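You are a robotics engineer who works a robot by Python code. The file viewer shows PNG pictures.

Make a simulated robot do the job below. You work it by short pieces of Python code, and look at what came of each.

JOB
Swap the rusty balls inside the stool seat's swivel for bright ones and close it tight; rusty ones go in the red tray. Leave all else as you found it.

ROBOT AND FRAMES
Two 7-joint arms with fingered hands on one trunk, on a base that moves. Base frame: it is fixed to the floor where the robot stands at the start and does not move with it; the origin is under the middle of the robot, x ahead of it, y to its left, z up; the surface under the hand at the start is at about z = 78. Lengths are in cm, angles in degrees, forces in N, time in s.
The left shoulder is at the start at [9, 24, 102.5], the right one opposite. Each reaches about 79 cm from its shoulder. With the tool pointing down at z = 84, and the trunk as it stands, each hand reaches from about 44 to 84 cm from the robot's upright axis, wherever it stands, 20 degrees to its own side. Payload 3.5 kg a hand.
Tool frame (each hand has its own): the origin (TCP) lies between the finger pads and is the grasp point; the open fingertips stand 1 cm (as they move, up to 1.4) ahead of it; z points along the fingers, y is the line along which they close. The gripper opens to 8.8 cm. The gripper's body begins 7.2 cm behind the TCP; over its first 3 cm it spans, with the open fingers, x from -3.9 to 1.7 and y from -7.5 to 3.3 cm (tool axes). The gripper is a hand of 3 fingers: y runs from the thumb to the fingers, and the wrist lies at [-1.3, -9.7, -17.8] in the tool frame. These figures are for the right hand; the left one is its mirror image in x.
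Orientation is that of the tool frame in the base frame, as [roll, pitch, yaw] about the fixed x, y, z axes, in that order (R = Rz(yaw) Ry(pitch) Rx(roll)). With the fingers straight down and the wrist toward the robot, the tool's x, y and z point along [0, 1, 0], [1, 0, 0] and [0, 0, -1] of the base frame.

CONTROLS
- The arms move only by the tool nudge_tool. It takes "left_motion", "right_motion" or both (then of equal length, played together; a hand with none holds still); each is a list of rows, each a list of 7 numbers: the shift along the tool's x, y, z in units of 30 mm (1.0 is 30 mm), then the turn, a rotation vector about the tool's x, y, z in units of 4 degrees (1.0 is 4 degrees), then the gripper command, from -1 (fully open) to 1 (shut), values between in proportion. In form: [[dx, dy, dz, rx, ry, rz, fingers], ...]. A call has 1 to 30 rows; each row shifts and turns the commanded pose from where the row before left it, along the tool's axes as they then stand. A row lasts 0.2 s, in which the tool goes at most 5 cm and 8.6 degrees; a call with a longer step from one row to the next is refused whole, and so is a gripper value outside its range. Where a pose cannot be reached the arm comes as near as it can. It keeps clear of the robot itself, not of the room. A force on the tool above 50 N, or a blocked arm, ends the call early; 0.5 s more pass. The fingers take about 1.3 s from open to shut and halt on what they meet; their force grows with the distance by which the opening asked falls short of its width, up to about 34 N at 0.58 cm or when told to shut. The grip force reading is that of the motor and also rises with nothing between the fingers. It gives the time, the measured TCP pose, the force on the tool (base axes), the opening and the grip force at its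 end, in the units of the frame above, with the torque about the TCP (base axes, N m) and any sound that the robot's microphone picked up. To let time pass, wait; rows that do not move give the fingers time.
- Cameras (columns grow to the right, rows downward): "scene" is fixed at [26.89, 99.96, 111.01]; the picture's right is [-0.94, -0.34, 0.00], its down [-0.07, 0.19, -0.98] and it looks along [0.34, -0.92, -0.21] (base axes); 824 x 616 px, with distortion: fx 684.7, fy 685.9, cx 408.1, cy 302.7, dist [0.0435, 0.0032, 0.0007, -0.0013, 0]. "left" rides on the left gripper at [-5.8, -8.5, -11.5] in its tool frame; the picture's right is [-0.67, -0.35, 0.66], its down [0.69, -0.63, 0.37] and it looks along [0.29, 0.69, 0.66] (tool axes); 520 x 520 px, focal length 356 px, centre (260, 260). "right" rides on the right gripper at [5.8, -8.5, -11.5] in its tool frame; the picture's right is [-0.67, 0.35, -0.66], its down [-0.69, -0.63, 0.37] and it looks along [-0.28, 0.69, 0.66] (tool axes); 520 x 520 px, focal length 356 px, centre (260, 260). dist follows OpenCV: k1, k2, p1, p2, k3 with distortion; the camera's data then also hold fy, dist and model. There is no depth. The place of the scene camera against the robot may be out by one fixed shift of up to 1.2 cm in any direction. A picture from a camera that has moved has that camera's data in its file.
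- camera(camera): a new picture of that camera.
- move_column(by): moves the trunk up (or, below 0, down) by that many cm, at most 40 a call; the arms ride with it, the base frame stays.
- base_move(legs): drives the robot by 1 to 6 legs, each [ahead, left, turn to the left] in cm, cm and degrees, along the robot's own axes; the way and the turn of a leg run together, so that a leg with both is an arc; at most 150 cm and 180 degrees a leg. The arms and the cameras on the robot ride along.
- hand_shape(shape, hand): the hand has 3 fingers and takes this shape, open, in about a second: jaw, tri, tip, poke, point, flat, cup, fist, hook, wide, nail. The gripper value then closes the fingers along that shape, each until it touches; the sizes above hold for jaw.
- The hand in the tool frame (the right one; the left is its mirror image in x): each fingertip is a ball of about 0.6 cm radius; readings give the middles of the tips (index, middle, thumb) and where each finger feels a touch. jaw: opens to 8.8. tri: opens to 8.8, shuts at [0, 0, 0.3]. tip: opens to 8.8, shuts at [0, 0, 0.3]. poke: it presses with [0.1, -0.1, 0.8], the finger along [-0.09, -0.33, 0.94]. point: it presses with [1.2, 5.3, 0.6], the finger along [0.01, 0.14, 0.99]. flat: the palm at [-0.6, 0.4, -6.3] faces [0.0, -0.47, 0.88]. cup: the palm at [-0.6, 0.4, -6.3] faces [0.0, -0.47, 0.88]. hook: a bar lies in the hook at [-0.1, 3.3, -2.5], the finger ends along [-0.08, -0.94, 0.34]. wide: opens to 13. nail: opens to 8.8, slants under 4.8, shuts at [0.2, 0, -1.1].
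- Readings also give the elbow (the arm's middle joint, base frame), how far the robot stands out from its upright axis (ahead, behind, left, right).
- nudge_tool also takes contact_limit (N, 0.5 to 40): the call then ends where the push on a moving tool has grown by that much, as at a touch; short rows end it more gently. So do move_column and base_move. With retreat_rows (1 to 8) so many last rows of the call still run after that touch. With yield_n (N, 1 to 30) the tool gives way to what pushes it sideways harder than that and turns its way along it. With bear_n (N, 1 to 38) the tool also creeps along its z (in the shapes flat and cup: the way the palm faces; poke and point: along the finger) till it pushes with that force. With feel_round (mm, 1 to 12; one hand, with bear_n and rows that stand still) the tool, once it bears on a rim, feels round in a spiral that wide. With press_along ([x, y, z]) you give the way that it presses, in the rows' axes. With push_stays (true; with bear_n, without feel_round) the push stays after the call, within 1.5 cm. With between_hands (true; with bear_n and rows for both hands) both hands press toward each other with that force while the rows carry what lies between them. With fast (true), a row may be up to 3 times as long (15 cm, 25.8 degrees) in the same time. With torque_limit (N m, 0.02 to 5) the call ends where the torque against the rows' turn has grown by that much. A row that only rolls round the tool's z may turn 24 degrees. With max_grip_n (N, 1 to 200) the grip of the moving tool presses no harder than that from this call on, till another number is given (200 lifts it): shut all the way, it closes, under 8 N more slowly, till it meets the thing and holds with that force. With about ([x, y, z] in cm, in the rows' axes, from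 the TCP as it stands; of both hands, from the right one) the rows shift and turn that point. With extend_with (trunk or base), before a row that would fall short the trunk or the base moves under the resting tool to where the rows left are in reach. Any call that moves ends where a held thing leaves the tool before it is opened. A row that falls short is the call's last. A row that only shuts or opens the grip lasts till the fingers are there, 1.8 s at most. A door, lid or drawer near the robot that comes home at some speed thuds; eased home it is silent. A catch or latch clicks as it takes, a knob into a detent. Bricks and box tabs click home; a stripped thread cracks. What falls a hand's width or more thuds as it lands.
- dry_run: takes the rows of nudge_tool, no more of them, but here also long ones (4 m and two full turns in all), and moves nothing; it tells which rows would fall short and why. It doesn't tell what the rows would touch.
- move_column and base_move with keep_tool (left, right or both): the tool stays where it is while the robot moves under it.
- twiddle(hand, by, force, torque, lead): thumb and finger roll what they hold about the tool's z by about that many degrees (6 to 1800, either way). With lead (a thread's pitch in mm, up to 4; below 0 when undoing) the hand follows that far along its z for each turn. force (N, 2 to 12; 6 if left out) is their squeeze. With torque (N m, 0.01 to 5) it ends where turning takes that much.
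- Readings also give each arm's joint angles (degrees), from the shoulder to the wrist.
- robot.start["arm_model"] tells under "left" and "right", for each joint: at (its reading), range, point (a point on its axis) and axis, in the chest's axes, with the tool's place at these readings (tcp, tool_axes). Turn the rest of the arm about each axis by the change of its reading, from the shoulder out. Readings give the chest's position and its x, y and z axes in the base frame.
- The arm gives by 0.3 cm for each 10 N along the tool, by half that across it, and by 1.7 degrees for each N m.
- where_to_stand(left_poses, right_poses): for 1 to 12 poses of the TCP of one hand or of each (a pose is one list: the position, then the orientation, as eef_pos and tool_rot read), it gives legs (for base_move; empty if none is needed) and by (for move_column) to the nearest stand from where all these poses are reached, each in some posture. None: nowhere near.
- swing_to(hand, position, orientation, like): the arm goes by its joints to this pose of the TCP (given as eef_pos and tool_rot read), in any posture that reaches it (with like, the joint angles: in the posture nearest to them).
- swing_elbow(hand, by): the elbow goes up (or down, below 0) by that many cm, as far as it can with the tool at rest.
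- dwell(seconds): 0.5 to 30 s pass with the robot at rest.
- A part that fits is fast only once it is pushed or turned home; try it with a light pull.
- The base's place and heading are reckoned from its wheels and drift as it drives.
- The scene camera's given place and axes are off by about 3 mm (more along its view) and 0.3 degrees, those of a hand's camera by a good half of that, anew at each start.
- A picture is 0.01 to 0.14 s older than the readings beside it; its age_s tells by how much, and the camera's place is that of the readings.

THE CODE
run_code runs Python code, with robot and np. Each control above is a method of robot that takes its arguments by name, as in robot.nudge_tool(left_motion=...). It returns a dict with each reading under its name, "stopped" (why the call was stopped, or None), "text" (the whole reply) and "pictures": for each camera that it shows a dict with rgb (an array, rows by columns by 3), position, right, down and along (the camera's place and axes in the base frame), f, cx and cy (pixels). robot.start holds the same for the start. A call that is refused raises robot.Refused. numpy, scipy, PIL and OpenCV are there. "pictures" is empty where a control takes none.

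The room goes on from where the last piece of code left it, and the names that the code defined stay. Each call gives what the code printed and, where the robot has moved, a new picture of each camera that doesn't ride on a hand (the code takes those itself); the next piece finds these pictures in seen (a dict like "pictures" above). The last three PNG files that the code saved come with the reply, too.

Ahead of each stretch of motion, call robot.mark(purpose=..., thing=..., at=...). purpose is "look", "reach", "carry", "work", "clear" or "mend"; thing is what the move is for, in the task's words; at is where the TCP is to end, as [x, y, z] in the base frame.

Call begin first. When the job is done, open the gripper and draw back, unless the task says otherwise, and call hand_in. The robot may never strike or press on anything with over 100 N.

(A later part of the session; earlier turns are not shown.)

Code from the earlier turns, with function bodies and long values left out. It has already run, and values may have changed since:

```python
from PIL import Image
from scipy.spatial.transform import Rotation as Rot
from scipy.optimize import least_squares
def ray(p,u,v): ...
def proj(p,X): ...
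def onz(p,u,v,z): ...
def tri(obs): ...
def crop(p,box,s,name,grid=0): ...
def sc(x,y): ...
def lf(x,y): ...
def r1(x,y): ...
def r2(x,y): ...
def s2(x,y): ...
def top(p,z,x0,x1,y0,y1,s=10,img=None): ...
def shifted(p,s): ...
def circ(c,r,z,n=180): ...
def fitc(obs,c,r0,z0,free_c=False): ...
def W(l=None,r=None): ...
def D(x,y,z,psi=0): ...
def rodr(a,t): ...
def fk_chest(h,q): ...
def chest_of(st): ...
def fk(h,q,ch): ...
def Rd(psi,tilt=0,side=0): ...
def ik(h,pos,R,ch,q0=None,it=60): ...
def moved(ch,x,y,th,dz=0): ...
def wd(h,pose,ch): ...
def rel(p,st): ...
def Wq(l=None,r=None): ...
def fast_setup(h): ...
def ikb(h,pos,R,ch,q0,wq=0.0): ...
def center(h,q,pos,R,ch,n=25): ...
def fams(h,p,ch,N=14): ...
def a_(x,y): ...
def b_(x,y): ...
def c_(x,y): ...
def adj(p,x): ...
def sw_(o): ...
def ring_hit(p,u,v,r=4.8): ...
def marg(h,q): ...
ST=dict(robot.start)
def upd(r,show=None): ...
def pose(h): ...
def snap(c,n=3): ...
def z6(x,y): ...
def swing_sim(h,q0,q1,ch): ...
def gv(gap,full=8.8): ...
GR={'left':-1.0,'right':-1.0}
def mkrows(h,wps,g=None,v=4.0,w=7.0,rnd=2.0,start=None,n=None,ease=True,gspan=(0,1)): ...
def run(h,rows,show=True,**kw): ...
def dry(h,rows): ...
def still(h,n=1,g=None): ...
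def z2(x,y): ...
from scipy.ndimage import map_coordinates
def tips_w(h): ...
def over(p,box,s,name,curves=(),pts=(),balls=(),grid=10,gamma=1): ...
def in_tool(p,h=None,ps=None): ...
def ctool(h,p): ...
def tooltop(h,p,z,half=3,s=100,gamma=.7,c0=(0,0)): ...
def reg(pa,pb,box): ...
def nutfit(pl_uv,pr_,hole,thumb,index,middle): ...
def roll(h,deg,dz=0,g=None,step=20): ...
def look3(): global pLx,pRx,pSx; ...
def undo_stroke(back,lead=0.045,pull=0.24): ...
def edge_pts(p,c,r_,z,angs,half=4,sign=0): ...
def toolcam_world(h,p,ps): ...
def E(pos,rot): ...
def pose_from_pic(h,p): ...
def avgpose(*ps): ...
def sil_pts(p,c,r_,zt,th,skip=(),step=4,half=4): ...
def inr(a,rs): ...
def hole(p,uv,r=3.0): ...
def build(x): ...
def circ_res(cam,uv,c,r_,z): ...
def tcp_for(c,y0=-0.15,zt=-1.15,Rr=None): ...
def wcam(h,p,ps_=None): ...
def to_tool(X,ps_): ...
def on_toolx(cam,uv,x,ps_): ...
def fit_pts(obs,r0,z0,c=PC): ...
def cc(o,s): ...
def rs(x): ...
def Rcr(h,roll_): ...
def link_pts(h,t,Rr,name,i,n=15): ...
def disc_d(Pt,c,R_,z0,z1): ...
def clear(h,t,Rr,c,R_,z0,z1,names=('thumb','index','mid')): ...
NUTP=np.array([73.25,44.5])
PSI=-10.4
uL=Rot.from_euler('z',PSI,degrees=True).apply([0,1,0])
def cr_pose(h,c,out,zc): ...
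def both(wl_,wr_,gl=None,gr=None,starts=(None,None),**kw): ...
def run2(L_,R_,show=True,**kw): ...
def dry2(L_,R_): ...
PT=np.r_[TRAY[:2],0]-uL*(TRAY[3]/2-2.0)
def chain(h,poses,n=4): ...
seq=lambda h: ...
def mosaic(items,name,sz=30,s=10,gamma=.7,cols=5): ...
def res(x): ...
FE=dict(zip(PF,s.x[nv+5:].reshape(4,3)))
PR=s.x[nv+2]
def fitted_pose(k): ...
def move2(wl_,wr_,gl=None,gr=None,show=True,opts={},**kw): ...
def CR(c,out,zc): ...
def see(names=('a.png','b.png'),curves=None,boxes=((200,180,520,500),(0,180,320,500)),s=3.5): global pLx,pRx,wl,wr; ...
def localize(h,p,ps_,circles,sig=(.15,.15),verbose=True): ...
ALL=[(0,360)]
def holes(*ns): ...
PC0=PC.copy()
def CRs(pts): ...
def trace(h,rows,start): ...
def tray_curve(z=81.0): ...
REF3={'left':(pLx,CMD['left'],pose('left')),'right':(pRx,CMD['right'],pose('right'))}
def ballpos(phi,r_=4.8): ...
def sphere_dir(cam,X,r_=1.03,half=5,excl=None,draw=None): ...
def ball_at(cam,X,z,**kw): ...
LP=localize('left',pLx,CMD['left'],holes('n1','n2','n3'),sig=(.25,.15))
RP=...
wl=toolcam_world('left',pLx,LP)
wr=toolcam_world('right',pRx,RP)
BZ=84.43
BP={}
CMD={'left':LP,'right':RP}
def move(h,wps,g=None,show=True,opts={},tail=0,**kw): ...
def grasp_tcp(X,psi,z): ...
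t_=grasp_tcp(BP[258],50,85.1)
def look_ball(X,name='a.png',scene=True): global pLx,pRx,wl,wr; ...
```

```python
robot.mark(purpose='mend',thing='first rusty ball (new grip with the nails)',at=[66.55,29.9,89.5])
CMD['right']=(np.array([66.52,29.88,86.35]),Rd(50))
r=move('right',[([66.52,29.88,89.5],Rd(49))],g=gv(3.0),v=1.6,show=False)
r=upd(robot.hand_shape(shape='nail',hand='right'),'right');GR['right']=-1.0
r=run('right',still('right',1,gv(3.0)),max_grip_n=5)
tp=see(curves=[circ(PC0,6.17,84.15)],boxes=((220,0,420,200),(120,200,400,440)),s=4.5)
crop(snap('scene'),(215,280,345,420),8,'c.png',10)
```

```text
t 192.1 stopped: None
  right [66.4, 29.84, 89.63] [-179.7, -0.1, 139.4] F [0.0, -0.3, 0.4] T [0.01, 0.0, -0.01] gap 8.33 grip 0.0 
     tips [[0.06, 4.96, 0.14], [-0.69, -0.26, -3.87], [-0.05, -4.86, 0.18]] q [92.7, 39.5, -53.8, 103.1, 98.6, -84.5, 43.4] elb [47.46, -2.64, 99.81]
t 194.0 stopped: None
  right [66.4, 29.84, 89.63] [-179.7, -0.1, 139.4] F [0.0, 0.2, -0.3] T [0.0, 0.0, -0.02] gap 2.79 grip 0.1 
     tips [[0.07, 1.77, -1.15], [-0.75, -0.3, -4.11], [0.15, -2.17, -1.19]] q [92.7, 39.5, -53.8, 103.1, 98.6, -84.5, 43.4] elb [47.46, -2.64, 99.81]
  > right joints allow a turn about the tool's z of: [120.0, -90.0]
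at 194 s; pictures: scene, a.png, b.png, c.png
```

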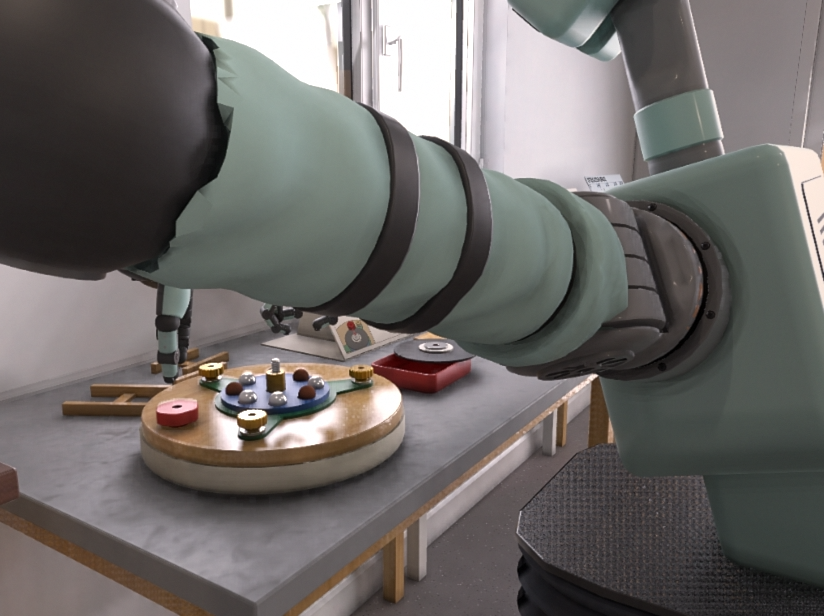

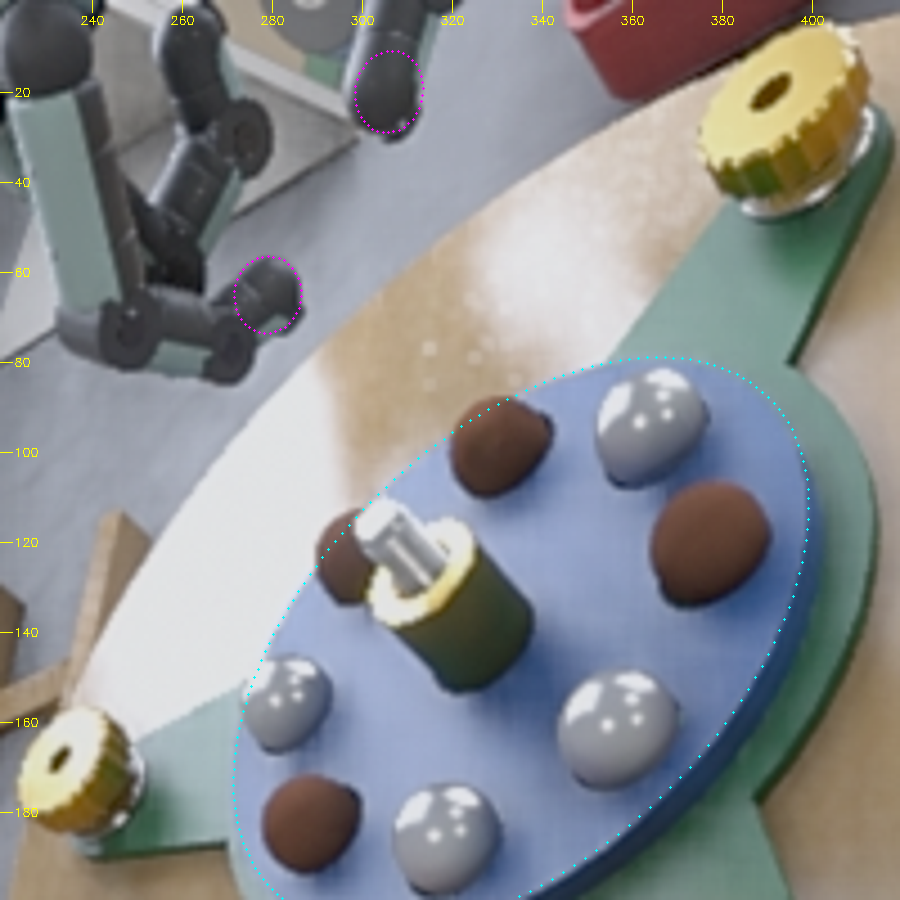

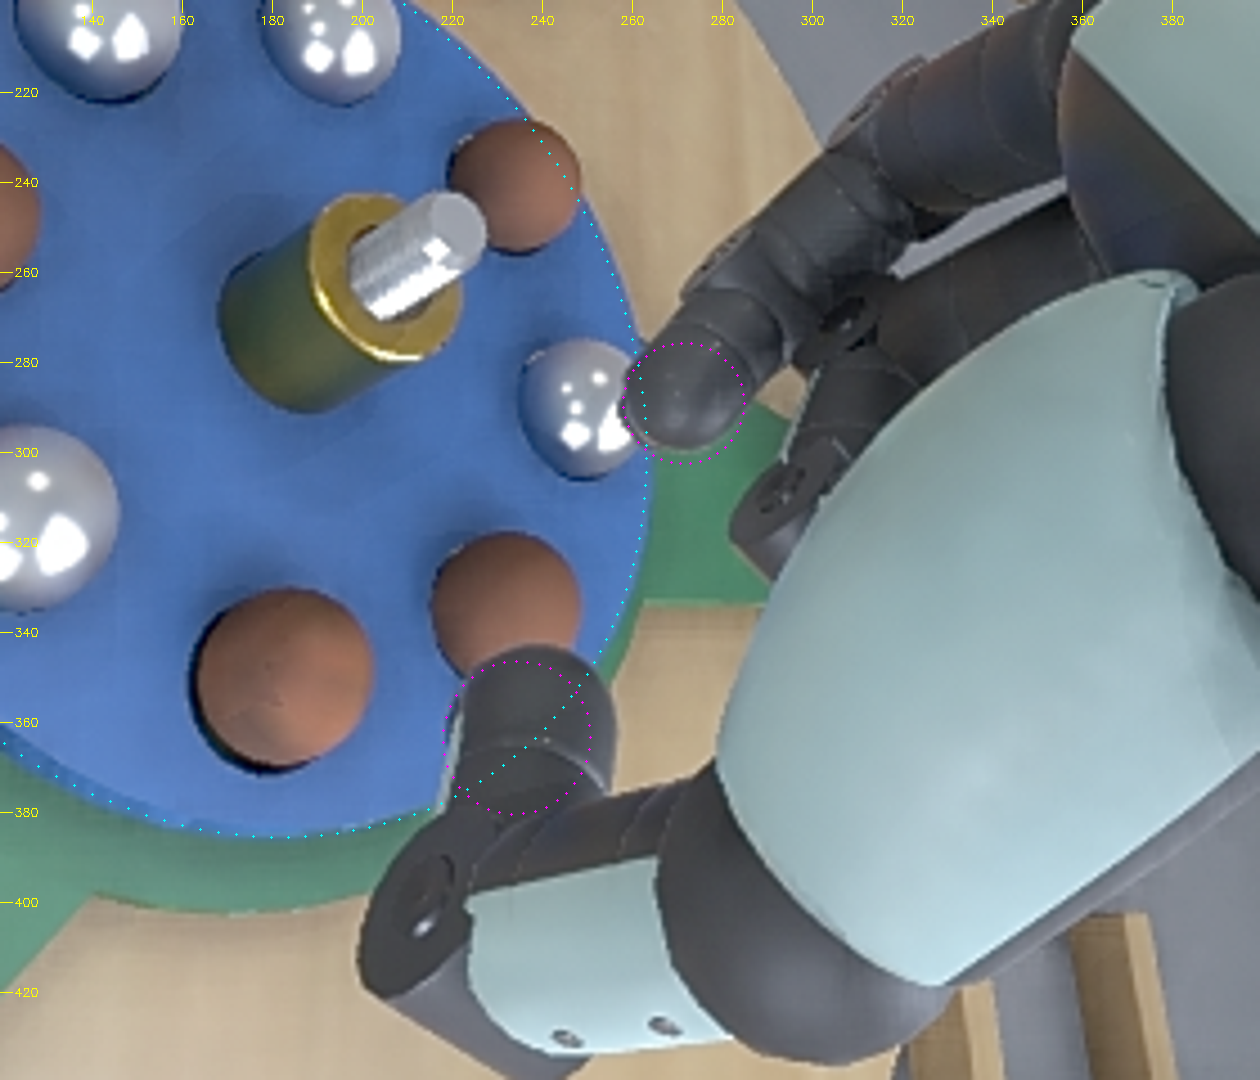

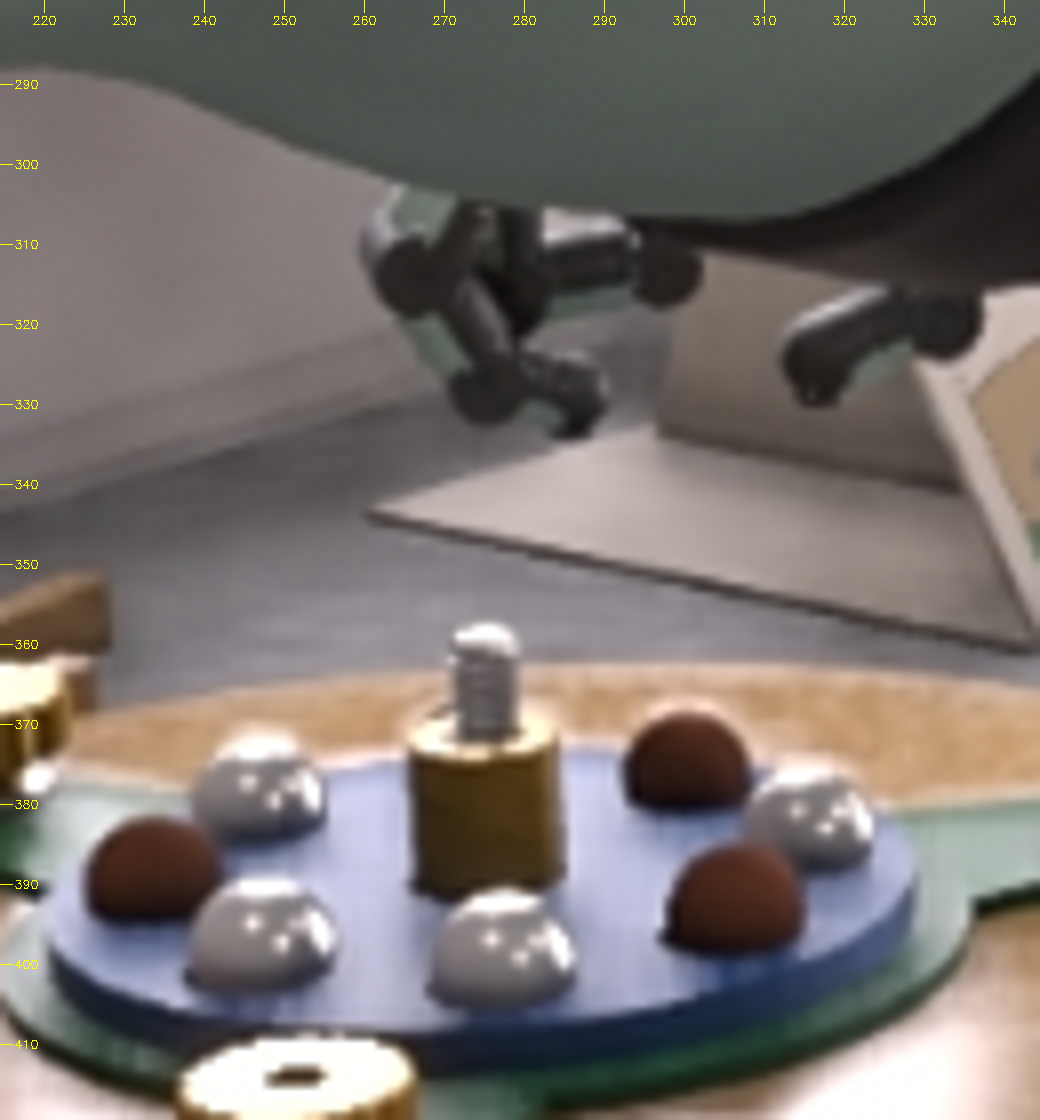

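```python
def loc_right(p,guess,skip=(),extra=True,verbose=True):
    cs_=[(PC0,6.17,84.15,[(CAM_A-70,CAM_A+70)],4,1.2) for CAM_A in [np.degrees(np.arctan2(*(PC0[:2]-toolcam_world('right',p,guess)['position'][:2])[::-1]))%360]]
    cs_[0]=(PC0,6.17,84.15,[((cs_[0][3][0][0]+30)%360,(cs_[0][3][0][0]+30)%360+130)],4,1.2)
    w_=toolcam_world('right',p,guess)
    for n in('n1','n2','n3'):
        u=proj(w_,FE[n])[0]
        if 12<u[0]<230 and 12<u[1]<505: cs_.append((FE[n],.355,85.26,ALL,5,.8 if u[1]<350 else 2.5))
    return localize('right',p,guess,cs_,sig=(.2,.15),verbose=verbose)
CMD['right']=avgpose(pose('right'),pose_from_pic('right',pRx))
RP=loc_right(pRx,CMD['right']);LP=localize('left',pLx,CMD['left'],holes('n1','n2','n3'),sig=(.2,.15))
wl=toolcam_world('left',pLx,LP);wr=toolcam_world('right',pRx,RP);CMD={'left':LP,'right':RP}
def update_balls(phis):
    for phi in phis:
        a=ball_at(wl,BP[phi],BZ,r_=1.0);b=ball_at(wr,BP[phi],BZ,r_=1.0);print(phi,a[0],a[2],b[0],b[2]);BP[phi]=(a[0]*a[2]**2+b[0]*b[2]**2)/(a[2]**2+b[2]**2)
update_balls([33,78,123,168,213,258,303,348])
for nm,uv,x in [('index DIP',(270,77.5),.6),('index PIP',(247.7,74),.6),('mid PIP',(252,58),-.2),('mid DIP',(274,29),-.2)]: print(nm,on_toolx(wl,uv,x,RP))
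print('thumb IP',on_toolx(wr,(214,399),.62,RP))
```

```text
right corr [ 0.04 -0.02 -0.02  0.12  0.39 -0.18] n [27, 18, 13] rms 0.79
left corr [ 0.04  0.03  0.   -0.06 -0.05 -0.01] n [13, 18, 18] rms 0.44
33 [71.43 36.96 84.43] 27 [71.41 36.92 84.43] 27
78 [68.39 38.94 84.43] 26 [68.39 38.8  84.43] 29
123 [64.97 38.35 84.43] 28 [64.97 38.24 84.43] 29
168 [62.99 35.21 84.43] 27 [62.98 35.23 84.43] 28
213 [63.67 31.85 84.43] 26 [63.69 31.75 84.43] 27
258 [66.73 29.86 84.43] 27 [66.7  29.88 84.43] 28
303 [69.9  30.68 84.43] 24 [70.04 30.55 84.43] 22
348 [71.86 33.73 84.43] 19 [72.01 33.57 84.43] 15
index DIP [ 0.6   3.36 -1.48]
index PIP [ 0.6   4.42 -3.18]
mid PIP [-0.2   3.01 -3.15]
mid DIP [-0.2   0.25 -2.8 ]
thumb IP [ 0.62 -3.96 -1.89]
at 194 s; pictures: none, as the robot has not moved
```

```python
NL=[([.07,1.8,-1.15],[0,3.25,-1.52],.55),([0,3.25,-1.52],[0,4.35,-3.2],.62),([0,4.35,-3.2],[.3,2.5,-6.5],.7),
([.12,-2.15,-1.19],[0,-3.96,-1.89],.6),([0,-3.96,-1.89],[0,-3.9,-4.5],.72),([0,-3.9,-4.9],[0,-4.5,-8],1.5),
([-.8,3.0,-3.15],[-.8,.25,-2.8],.6),([-.8,3.0,-3.15],[-1,2.4,-6.5],.7)]
MID=np.array([0.1,-0.17,-1.17])
def nail_tcp(X,psi,ztip): return np.r_[np.array(X)[:2],ztip]-Rd(psi)@MID
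def nail_clear(phi,psi,present):
    t=nail_tcp(BP[phi],psi,84.75);Rr=Rd(psi);out={}
    for a,b,r_ in NL:
        Pt=t+np.linspace(a,b,15)@Rr.T
        ds={'sleeve':disc_d(Pt,PC0,1.1,83,86.45).min()-r_,'stud':disc_d(Pt,PC0,.45,83,87.9).min()-r_,'nut':disc_d(Pt,NUTP,2.2,83,85.1).min()-r_}
        for n in('n1','n2','n3'): ds[n]=disc_d(Pt,FE[n],1.45,83,85.3).min()-r_
        for k in present:
            if k!=phi: ds[k]=np.linalg.norm(Pt-BP[k],axis=1).min()-1-r_
        for k,v in ds.items(): out[k]=min(out.get(k,9),v)
    k=min(out,key=out.get);return round(float(out[k]),2),k
for phi in(258,303,168,33):
    print(phi,[(psi,*nail_clear(phi,psi,BP)) for psi in range(-40,121,5) if nail_clear(phi,psi,BP)[0]>.1])
```

```text
258 [(45, 0.22, 303), (50, 0.45, 303), (55, 0.35, 'sleeve'), (120, 0.22, 'sleeve')]
303 [(-30, 0.22, 'stud'), (-25, 0.51, 258), (-20, 0.3, 258), (85, 0.11, 348), (90, 0.39, 348), (95, 0.58, 'sleeve'), (100, 0.23, 'sleeve')]
168 [(-40, 0.56, 'sleeve'), (-35, 0.2, 'sleeve'), (30, 0.28, 123)]
33 [(-5, 0.25, 78), (0, 0.47, 78), (5, 0.35, 'stud'), (55, 0.16, 'stud'), (60, 0.45, 'stud'), (65, 0.31, 348)]
at 194 s; pictures: none, as the robot has not moved
```

```python
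robot.mark(purpose='reach',thing='first rusty ball',at=[float(x) for x in nail_tcp(BP[258],51,84.75)])
t_=nail_tcp(BP[258],51,84.85)
r=move('right',[(t_+[0,0,2.5],Rd(51)),(t_,Rd(51))],v=1.2,rnd=.3,opts=dict(contact_limit=2))
def look_ball(X,name='a.png',scene=True):
    global pLx,pRx,wl,wr
    pLx=snap('left',2);pRx=snap('right',2);wl=toolcam_world('left',pLx,CMD['left']);wr=toolcam_world('right',pRx,CMD['right'])
    tp=np.array(ST['right_fingertips'])[[0,2]]@CMD['right'][1].T+CMD['right'][0]
    ims=[];u=proj(wl,X)[0]
    ims.append(over(wr,(180,245,330,395),4,None,balls=[(X,1.0)]+[(t,.55) for t in tp],gamma=.7))
    if scene:
        b=(int(u[0])-50,int(u[1])-60,int(u[0])+50,int(u[1])+40);ims.append(over(wl,b,6,None,balls=[(X,1.0)]+[(t,.55) for t in tp],gamma=.7))
        ims.append(crop(snap('scene',2),(215,320,335,440),5,None,10))
    Image.fromarray(np.hstack(ims)).save(name)
look_ball(BP[258])
```

```text
t 196.8 stopped: None
  right [66.94, 30.08, 83.69] [179.5, 0.4, 141.0] F [0.2, -0.3, 1.3] T [0.01, 0.0, 0.04] gap 3.06 grip 0.0 
     tips [[0.09, 2.11, -1.06], [-0.61, -0.34, -3.9], [0.14, -2.2, -1.29]] q [85.4, 37.1, -55.6, 102.2, 90.1, -79.0, 37.8] elb [47.09, -2.65, 95.61]
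  > right_touch: [[0.37, 1.78, -0.39], -, -]
  > right joints allow a turn about the tool's z of: [110.0, -100.0]
at 197 s; pictures: scene, a.png
```

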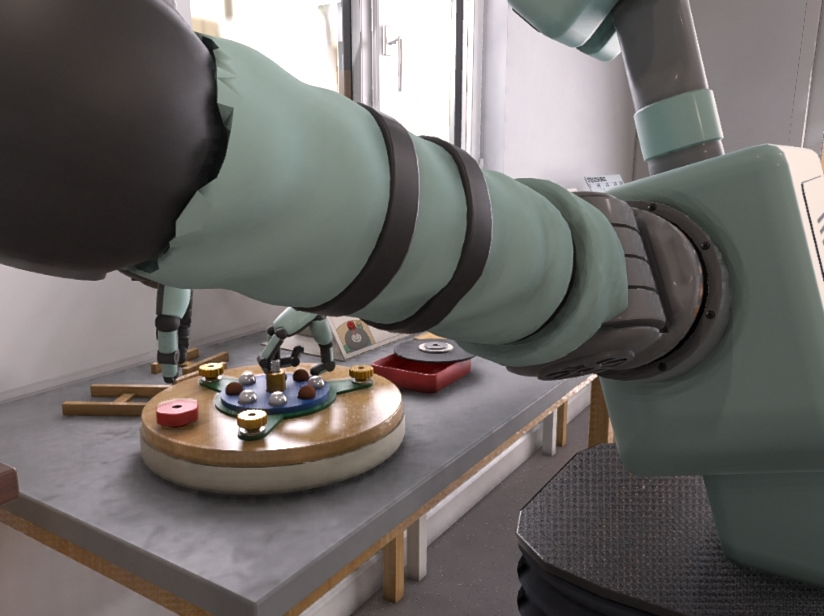

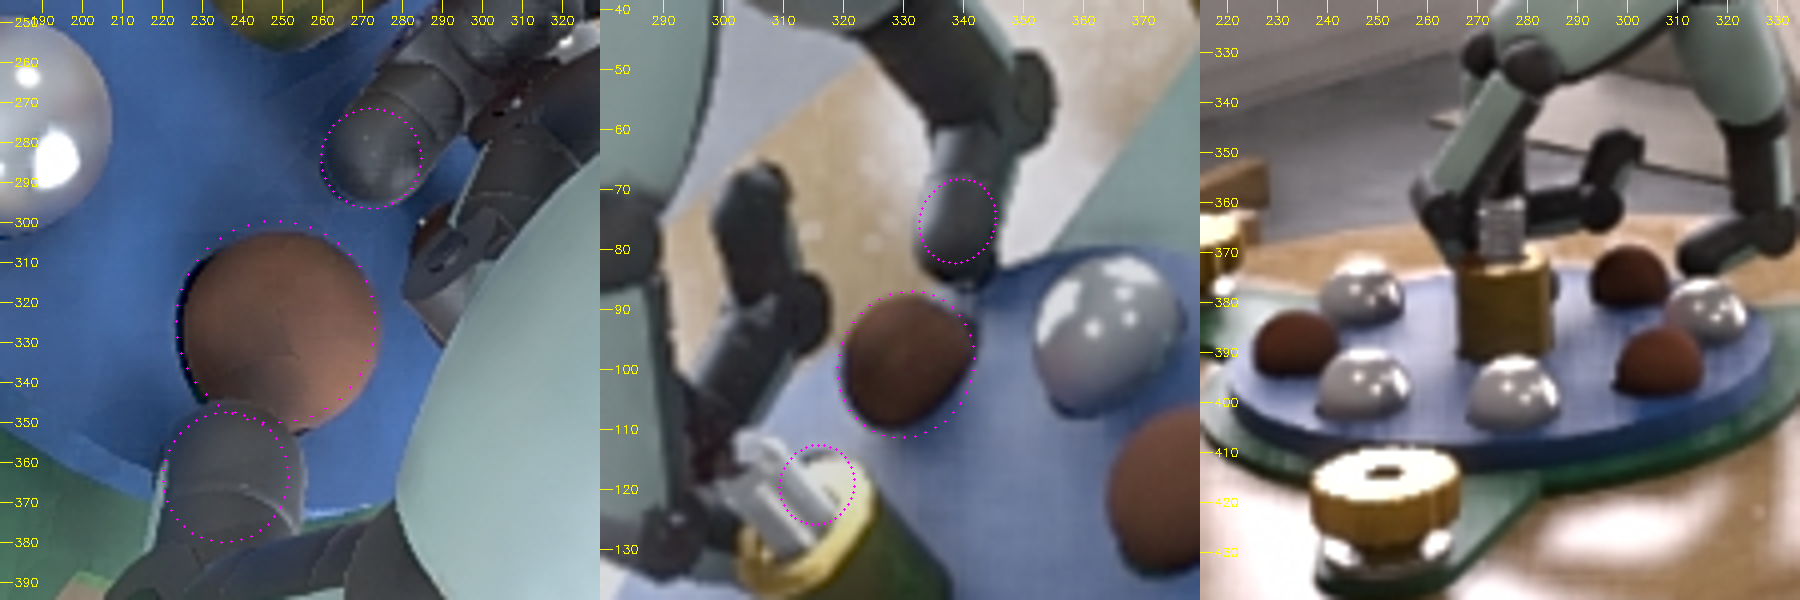

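```python
robot.mark(purpose='carry',thing='first rusty ball',at=[60.1,10.9,79.0])
r=run('right',[[0,-0.15/3,0,0,0,0,GR['right']]]+still('right',2)+still('right',1,1.0),max_grip_n=5,bear_n=2.5)
print(r['text'].split('\n')[-3:])
CMD['right']=(pose('right')[0],CMD['right'][1])
look_ball(BP[258],'b.png')
r=run('right',[[0,0,-0.4/3,0,0,0,1.0]]+[[0,0,-0.8/3,0,0,0,1.0]]*2)
CMD['right']=(pose('right')[0],CMD['right'][1])
look_ball(BP[258]+[0,0,2.0])
```

```text
t 198.5 stopped: None
  right [66.8, 30.12, 83.65] [179.5, 0.4, 141.0] F [0.4, 1.0, 0.0] T [-0.03, 0.02, 0.01] gap 1.89 grip 2.2 
     tips [[0.29, 1.04, -1.11], [-0.61, -0.34, -3.9], [0.09, -2.05, -1.2]] q [85.3, 37.3, -55.6, 102.4, 90.2, -79.0, 37.7] elb [46.85, -2.79, 95.79]
  > right_touch: [[0.35, 0.58, -0.81], -, [0.12, -1.47, -0.81]]
  > right joints allow a turn about the tool's z of: [110.0, -100.0]
['stands out: [55.9, 23.9, 59.5, 37.6]', 'chest position: [20.64, 35.72, 102.67]', 'chest axes: [[0.93, -0.2113, -0.3007], [0.2212, 0.9752, -0.0013], [0.2935, -0.0653, 0.9537]]']
t 201.4 stopped: None
  right [66.78, 29.86, 85.57] [179.6, 0.3, 141.5] F [-0.1, -0.5, -0.7] T [0.02, -0.03, -0.01] gap 1.33 grip 4.9 
     tips [[0.3, 0.95, -0.96], [-0.68, -0.27, -4.78], [0.23, -1.64, -1.14]] q [87.6, 38.2, -54.9, 102.7, 93.3, -80.4, 38.2] elb [47.13, -2.7, 97.39]
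  > right_touch: [[0.1, 0.69, -0.56], -, [0.18, -1.18, -0.92]]
  > right joints allow a turn about the tool's z of: [120.0, -100.0]
at 201 s; pictures: scene, b.png, a.png
```

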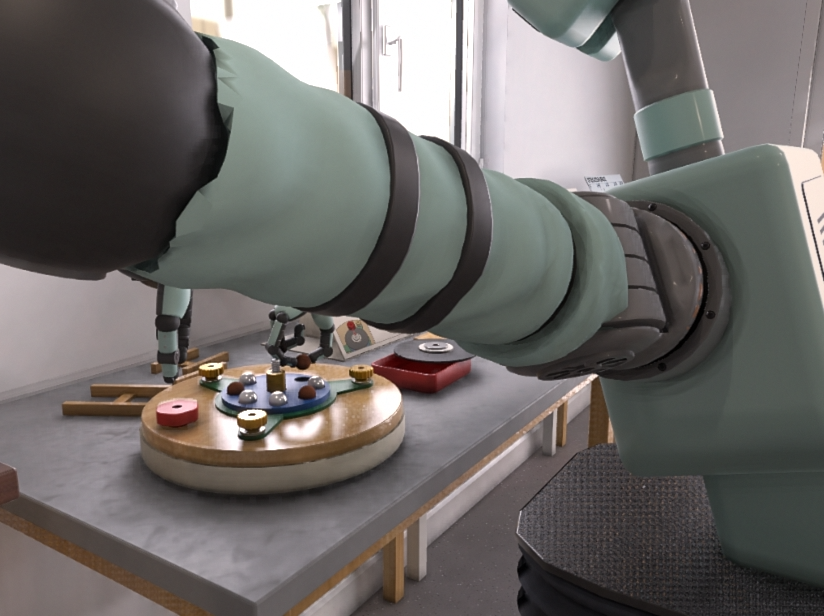

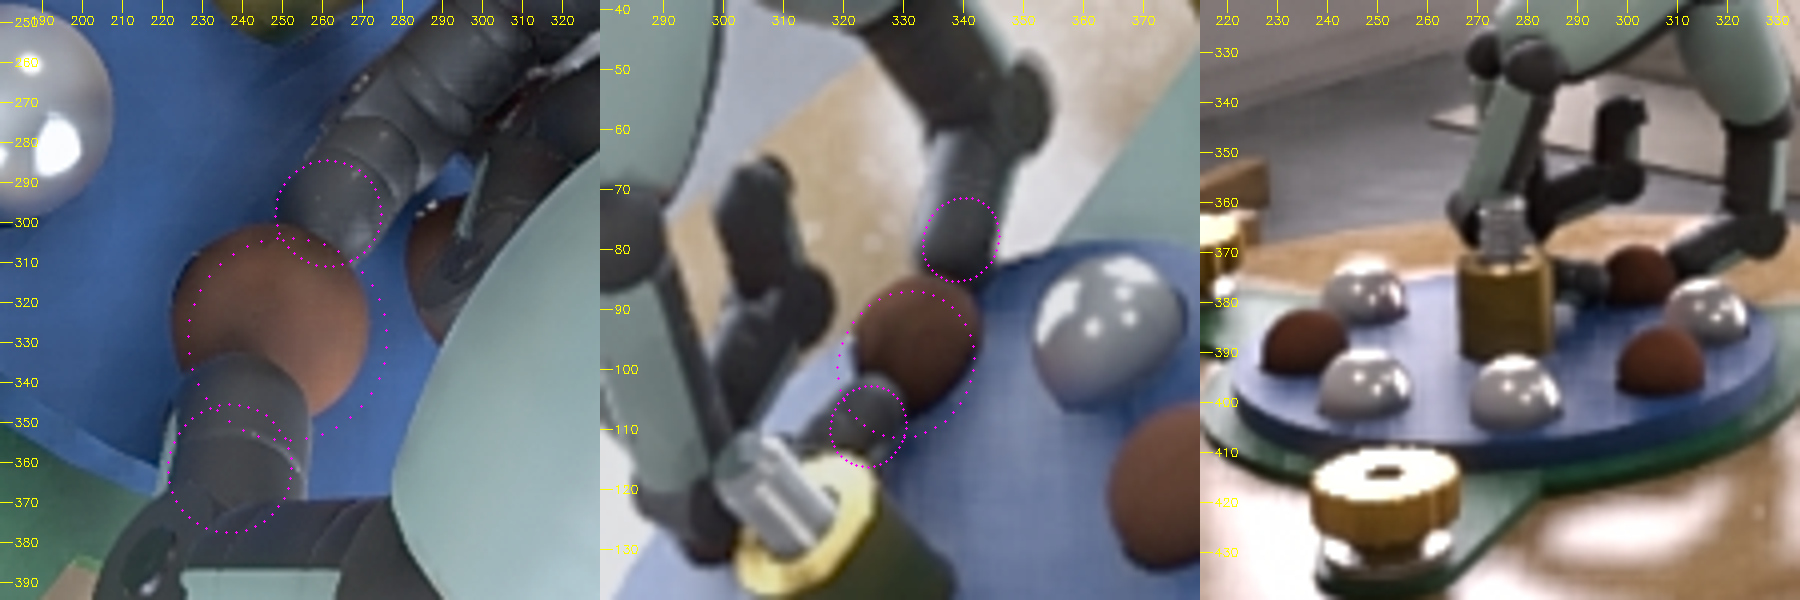

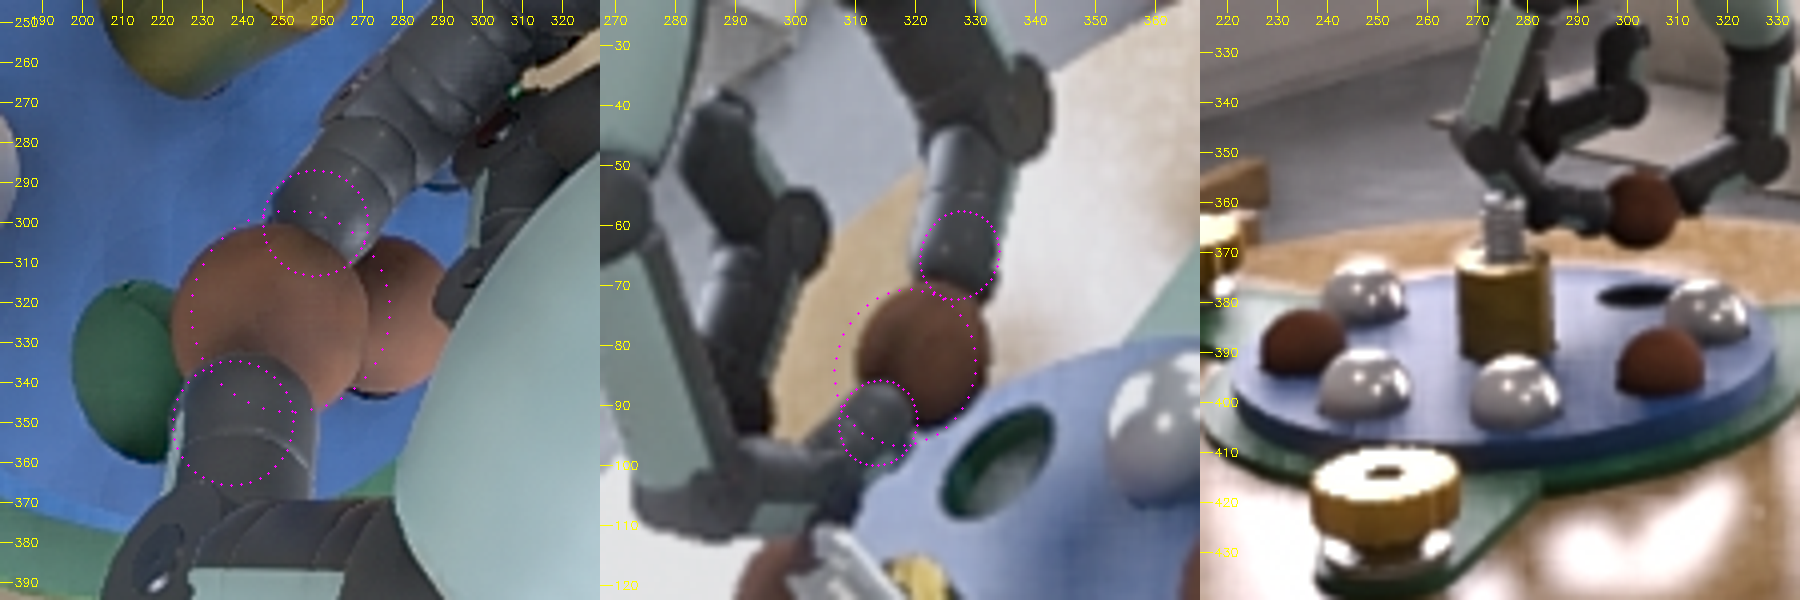

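```python
def fit_plate(h,p,ps_,c,z,rs,r_=None,half=8):
    w_=toolcam_world(h,p,ps_);r_=PR if r_ is None else r_;c=np.array(c[:2],float)
    for hf in(half,3):
        e=np.array([x[0] for x in edge_pts(w_,c,r_,z,[a for a in range(0,360,4) if inr(a,rs)],hf) if x[1]>1.0])
        s=least_squares(lambda x:circ_res(w_,e,x[:2],r_,x[2]),[*c,z],loss='soft_l1');c=s.x[:2];z=s.x[2]
    return s.x,np.sqrt(np.mean(s.fun**2))
for h,rs in(('left',[(200,440)]),('right',[(290,420),(130,230)])):
    p,_,pm=REF3[h];print(h,fit_plate(h,p,avgpose(pm,pose_from_pic(h,p)),PT,81.27,rs))
BT=np.array([0.2,-0.27,-0.85])
def ball_tcp(X,psi,bt=None): return np.array(X,float)-Rd(psi)@(BT if bt is None else bt)
DROP=PT+uL*8.95
CMD['right']=(np.array([66.8,29.92,85.6]),Rd(51.3))
wps=[([66.6,29.3,88.6],Rd(48)),(ball_tcp([DROP[0]+.8,DROP[1]+3,88.5],0),Rd(0)),(ball_tcp([DROP[0],DROP[1],85.5],PSI),Rd(PSI)),(ball_tcp([DROP[0],DROP[1],83.0],PSI),Rd(PSI))]
r=dry('right',mkrows('right',wps,start=CMD['right'],v=3,rnd=1))
if 'every row' in r['text']:
    r=move('right',wps,v=3,rnd=1)
    pRx=snap('right');over(wcam('right',pRx),(0,0,520,520),2,'a.png',curves=[circ(PT,PR,81.27),tray_curve()],pts=[[DROP[0],DROP[1],81],[DROP[0],DROP[1],78.3]],grid=50)
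```

```text
left (array([58.41,  2.06, 81.58]), np.float64(0.5843512441551906))
right (array([58.33,  1.86, 81.52]), np.float64(0.606379874680956))
DRY 14 every row is in reach
right fingertips at the last pose, as now bent (base frame): [[61.2, 10.8, 83.0], [59.7, 10.1, 86.8], [58.6, 11.2, 83.1]]
t 205.1 stopped: None
  right [60.4, 10.72, 82.1] [179.4, 0.0, 79.8] F [-1.0, 0.7, -0.2] T [0.05, 0.01, 0.01] gap 1.33 grip 5.2 
     tips [[0.2, 0.97, -0.96], [-0.71, -0.14, -4.78], [-0.03, -1.7, -1.11]] q [80.9, 68.4, -63.2, 132.4, 77.8, -99.0, 112.5] elb [36.98, -14.04, 100.74]
  > right_touch: [[0.01, 0.74, -0.52], -, [0.08, -1.31, -0.95]]
  > right joints allow a turn about the tool's z of: [40.0, -150.0]
at 205 s; pictures: scene, a.png
```

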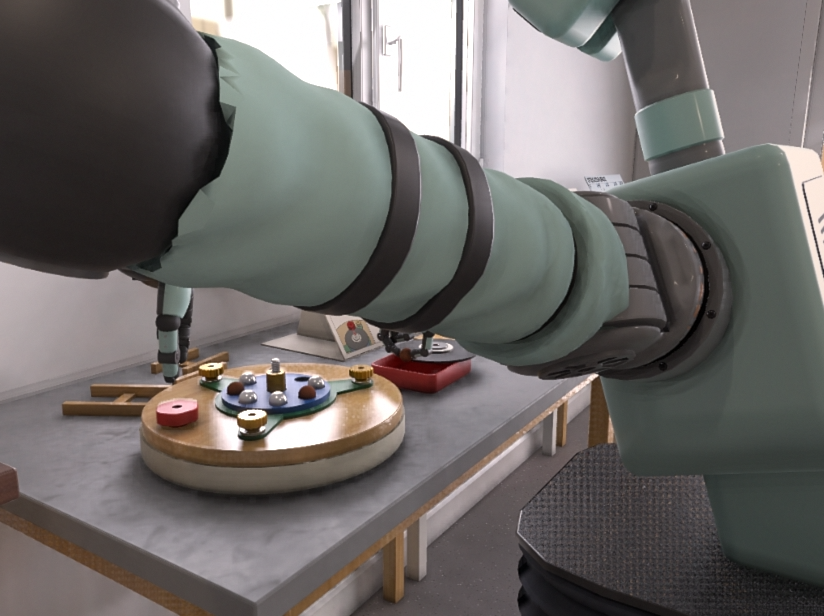

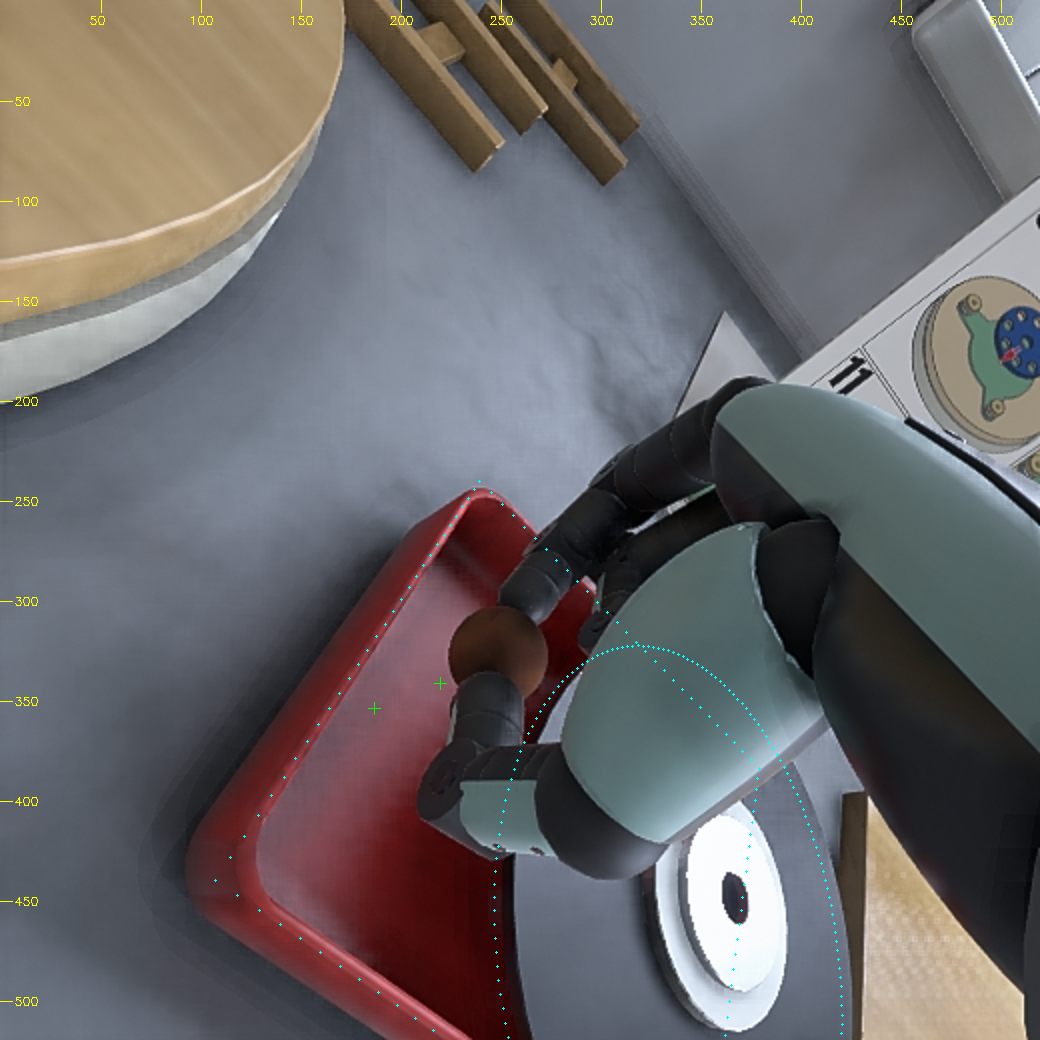

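```python
r=move('right',[(ball_tcp([DROP[0],DROP[1],79.65],PSI),Rd(PSI))],v=1.0,opts=dict(contact_limit=2.5))
robot.mark(purpose='clear',thing='first rusty ball',at=[60.3,10.8,84])
r=run('right',still('right',1,gv(3.0)))
pRx=snap('right');over(wcam('right',pRx),(100,200,400,500),3,'a.png',grid=50)
SP={1:np.array([42.42,-9.2,80.2]),2:np.array([41.2,-14.12,80.2]),3:np.array([44.96,-20.1,80.2]),4:np.array([38.87,-23.75,80.2])}
def to_board(k,psi,zs=84.0):
    t=nail_tcp(SP[k],psi,zs);p0=CMD['right'][0]
    return [([p0[0],p0[1],84.6],Rd(PSI)),([t[0]+3,t[1]+3.5,85.2],Rd(psi)),(t,Rd(psi))]
for k in(1,4):
  for psi in(0,20,40):
    wps=to_board(k,psi)+[(nail_tcp(SP[k],psi,80.3),Rd(psi))]
    print(k,psi,end=' ');dry('right',mkrows('right',wps,start=CMD['right'],v=3.5,rnd=1))
```

```text
t 206.9 stopped: None
  right [60.24, 10.71, 78.76] [179.4, 0.0, 79.8] F [-0.6, -0.6, 0.2] T [-0.03, -0.02, 0.0] gap 1.32 grip 4.7 
     tips [[0.2, 0.97, -0.96], [-0.71, -0.14, -4.78], [0.18, -1.78, -1.1]] q [76.3, 66.8, -64.9, 131.3, 70.7, -96.6, 112.0] elb [36.58, -14.33, 98.85]
  > right_touch: [[0.0, 0.59, -0.57], -, [0.13, -1.25, -0.9]]
  > right joints allow a turn about the tool's z of: [40.0, -170.0]
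t 208.4 stopped: None
  right [60.24, 10.73, 78.71] [179.4, 0.0, 79.8] F [-0.5, 0.5, 0.0] T [-0.01, 0.02, 0.0] gap 2.94 grip 0.1 
     tips [[0.09, 2.04, -1.02], [-0.79, -0.32, -4.02], [0.07, -2.2, -1.07]] q [76.3, 66.7, -64.9, 131.3, 70.5, -96.6, 112.0] elb [36.6, -14.36, 98.2]
  > right joints allow a turn about the tool's z of: [40.0, -170.0]
1 0 DRY 14 every row is in reach
right fingertips at the last pose, as now bent (base frame): [[44.7, -9.1, 79.8], [42.3, -10.0, 82.7], [40.4, -9.2, 79.8]]
1 20 DRY 14 every row is in reach
right fingertips at the last pose, as now bent (base frame): [[44.6, -8.4, 79.8], [42.6, -10.0, 82.7], [40.6, -9.9, 79.8]]
1 40 DRY 15 every row is in reach
right fingertips at the last pose, as now bent (base frame): [[44.2, -7.7, 79.7], [42.8, -9.8, 82.7], [40.9, -10.4, 79.8]]
4 0 DRY 19 every row is in reach
right fingertips at the last pose, as now bent (base frame): [[41.2, -23.7, 79.7], [38.8, -24.5, 82.7], [36.9, -23.7, 79.8]]
4 20 DRY 19 every row is in reach
right fingertips at the last pose, as now bent (base frame): [[41.1, -22.9, 79.7], [39.1, -24.5, 82.7], [37.0, -24.4, 79.8]]
4 40 DRY 19 every row is in reach
right fingertips at the last pose, as now bent (base frame): [[40.7, -22.2, 79.7], [39.3, -24.4, 82.7], [37.4, -25.0, 79.8]]
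at 208 s; pictures: scene, a.png
```

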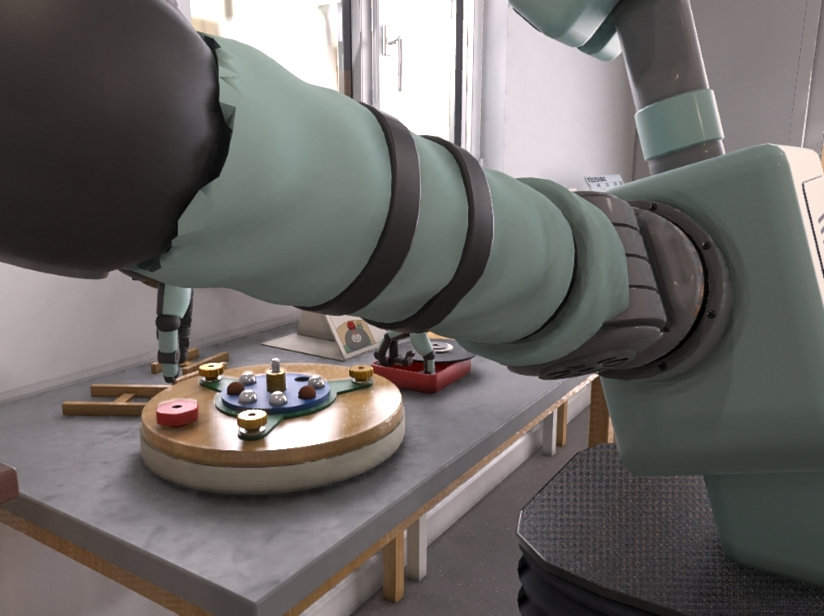

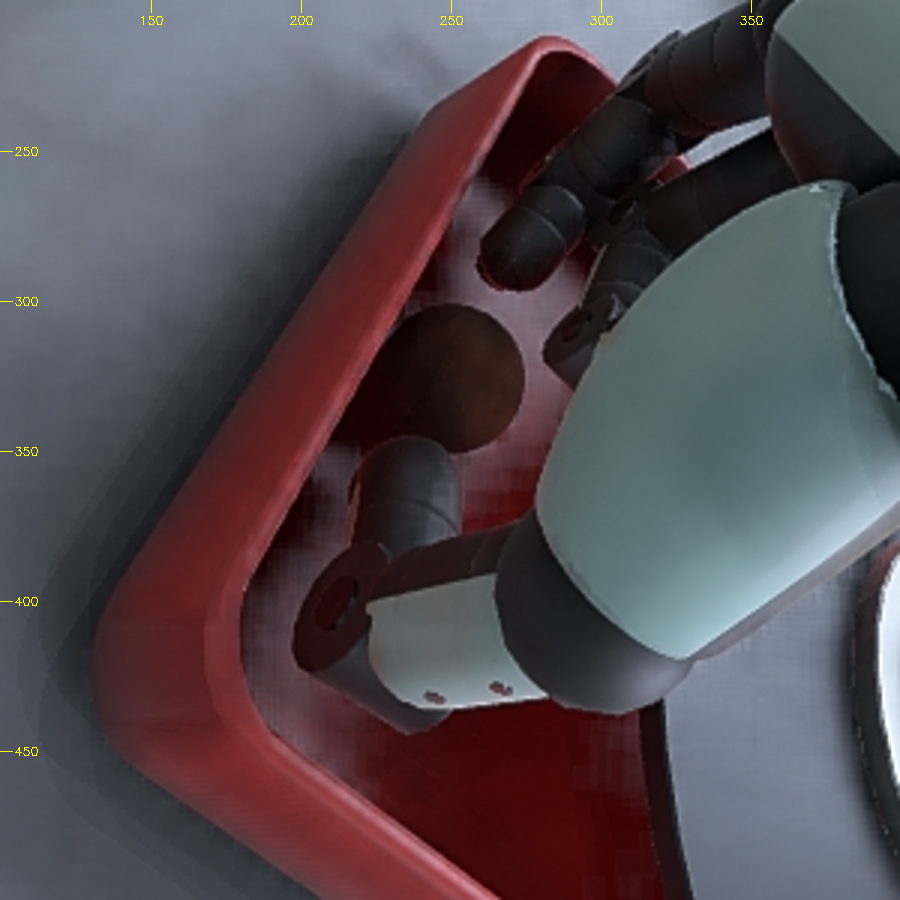

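```python
CMD['right']=(np.array([60.26,10.72,78.76]),Rot.from_euler('xyz',[179.5,0,79.8],degrees=True).as_matrix())
robot.mark(purpose='reach',thing='first bright ball',at=[float(x) for x in nail_tcp(SP[1],20,80.35)])
r=move('right',to_board(1,20,83.5),g=gv(3.2),v=3.5,rnd=1)
def sync(h,p):
    CMD[h]=avgpose(pose(h),pose_from_pic(h,p),CMD[h])
pRx=snap('right');sync('right',pRx);wr=toolcam_world('right',pRx,CMD['right'])
for k in SP:
    u=proj(wr,SP[k])[0];print(k,u)
    if 20<u[0]<260 and 20<u[1]<500:
        d,al,n=sphere_dir(wr,SP[k],1.0,half=9);print('  by size',wr['position']+d/np.sin(al),'by height',ball_at(wr,SP[k],80.2,r_=1.0,half=9))
over(wr,(0,0,520,520),2,'a.png',balls=[(X,1.0) for X in SP.values()],grid=50)
```

```text
t 211.4 stopped: None
  right [42.55, -9.33, 82.15] [179.5, -0.3, 109.6] F [-1.1, -0.8, 0.1] T [-0.01, -0.02, 0.02] gap 3.22 grip 0.1 
     tips [[0.11, 2.19, -1.12], [-0.79, -0.32, -4.02], [0.13, -2.12, -1.16]] q [71.3, 131.6, -84.5, 134.4, 130.6, -22.6, -30.2] elb [10.16, -13.37, 116.22]
  > right joints allow a turn about the tool's z of: [0.0, -70.0]
1 [209.3  339.33]
  by size [42.19 -9.16 80.43] by height (array([42.35, -9.2 , 80.2 ]), np.float64(1.017420506303889), np.int64(10))
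2 [249.9  450.94]
  by size [ 43.81 -16.24  76.63] by height (array([ 41.51, -14.27,  80.2 ]), np.float64(0.7906049484465136), np.int64(18))
3 [351.51 492.74]
4 [343.09 703.66]
at 211 s; pictures: scene, a.png
```

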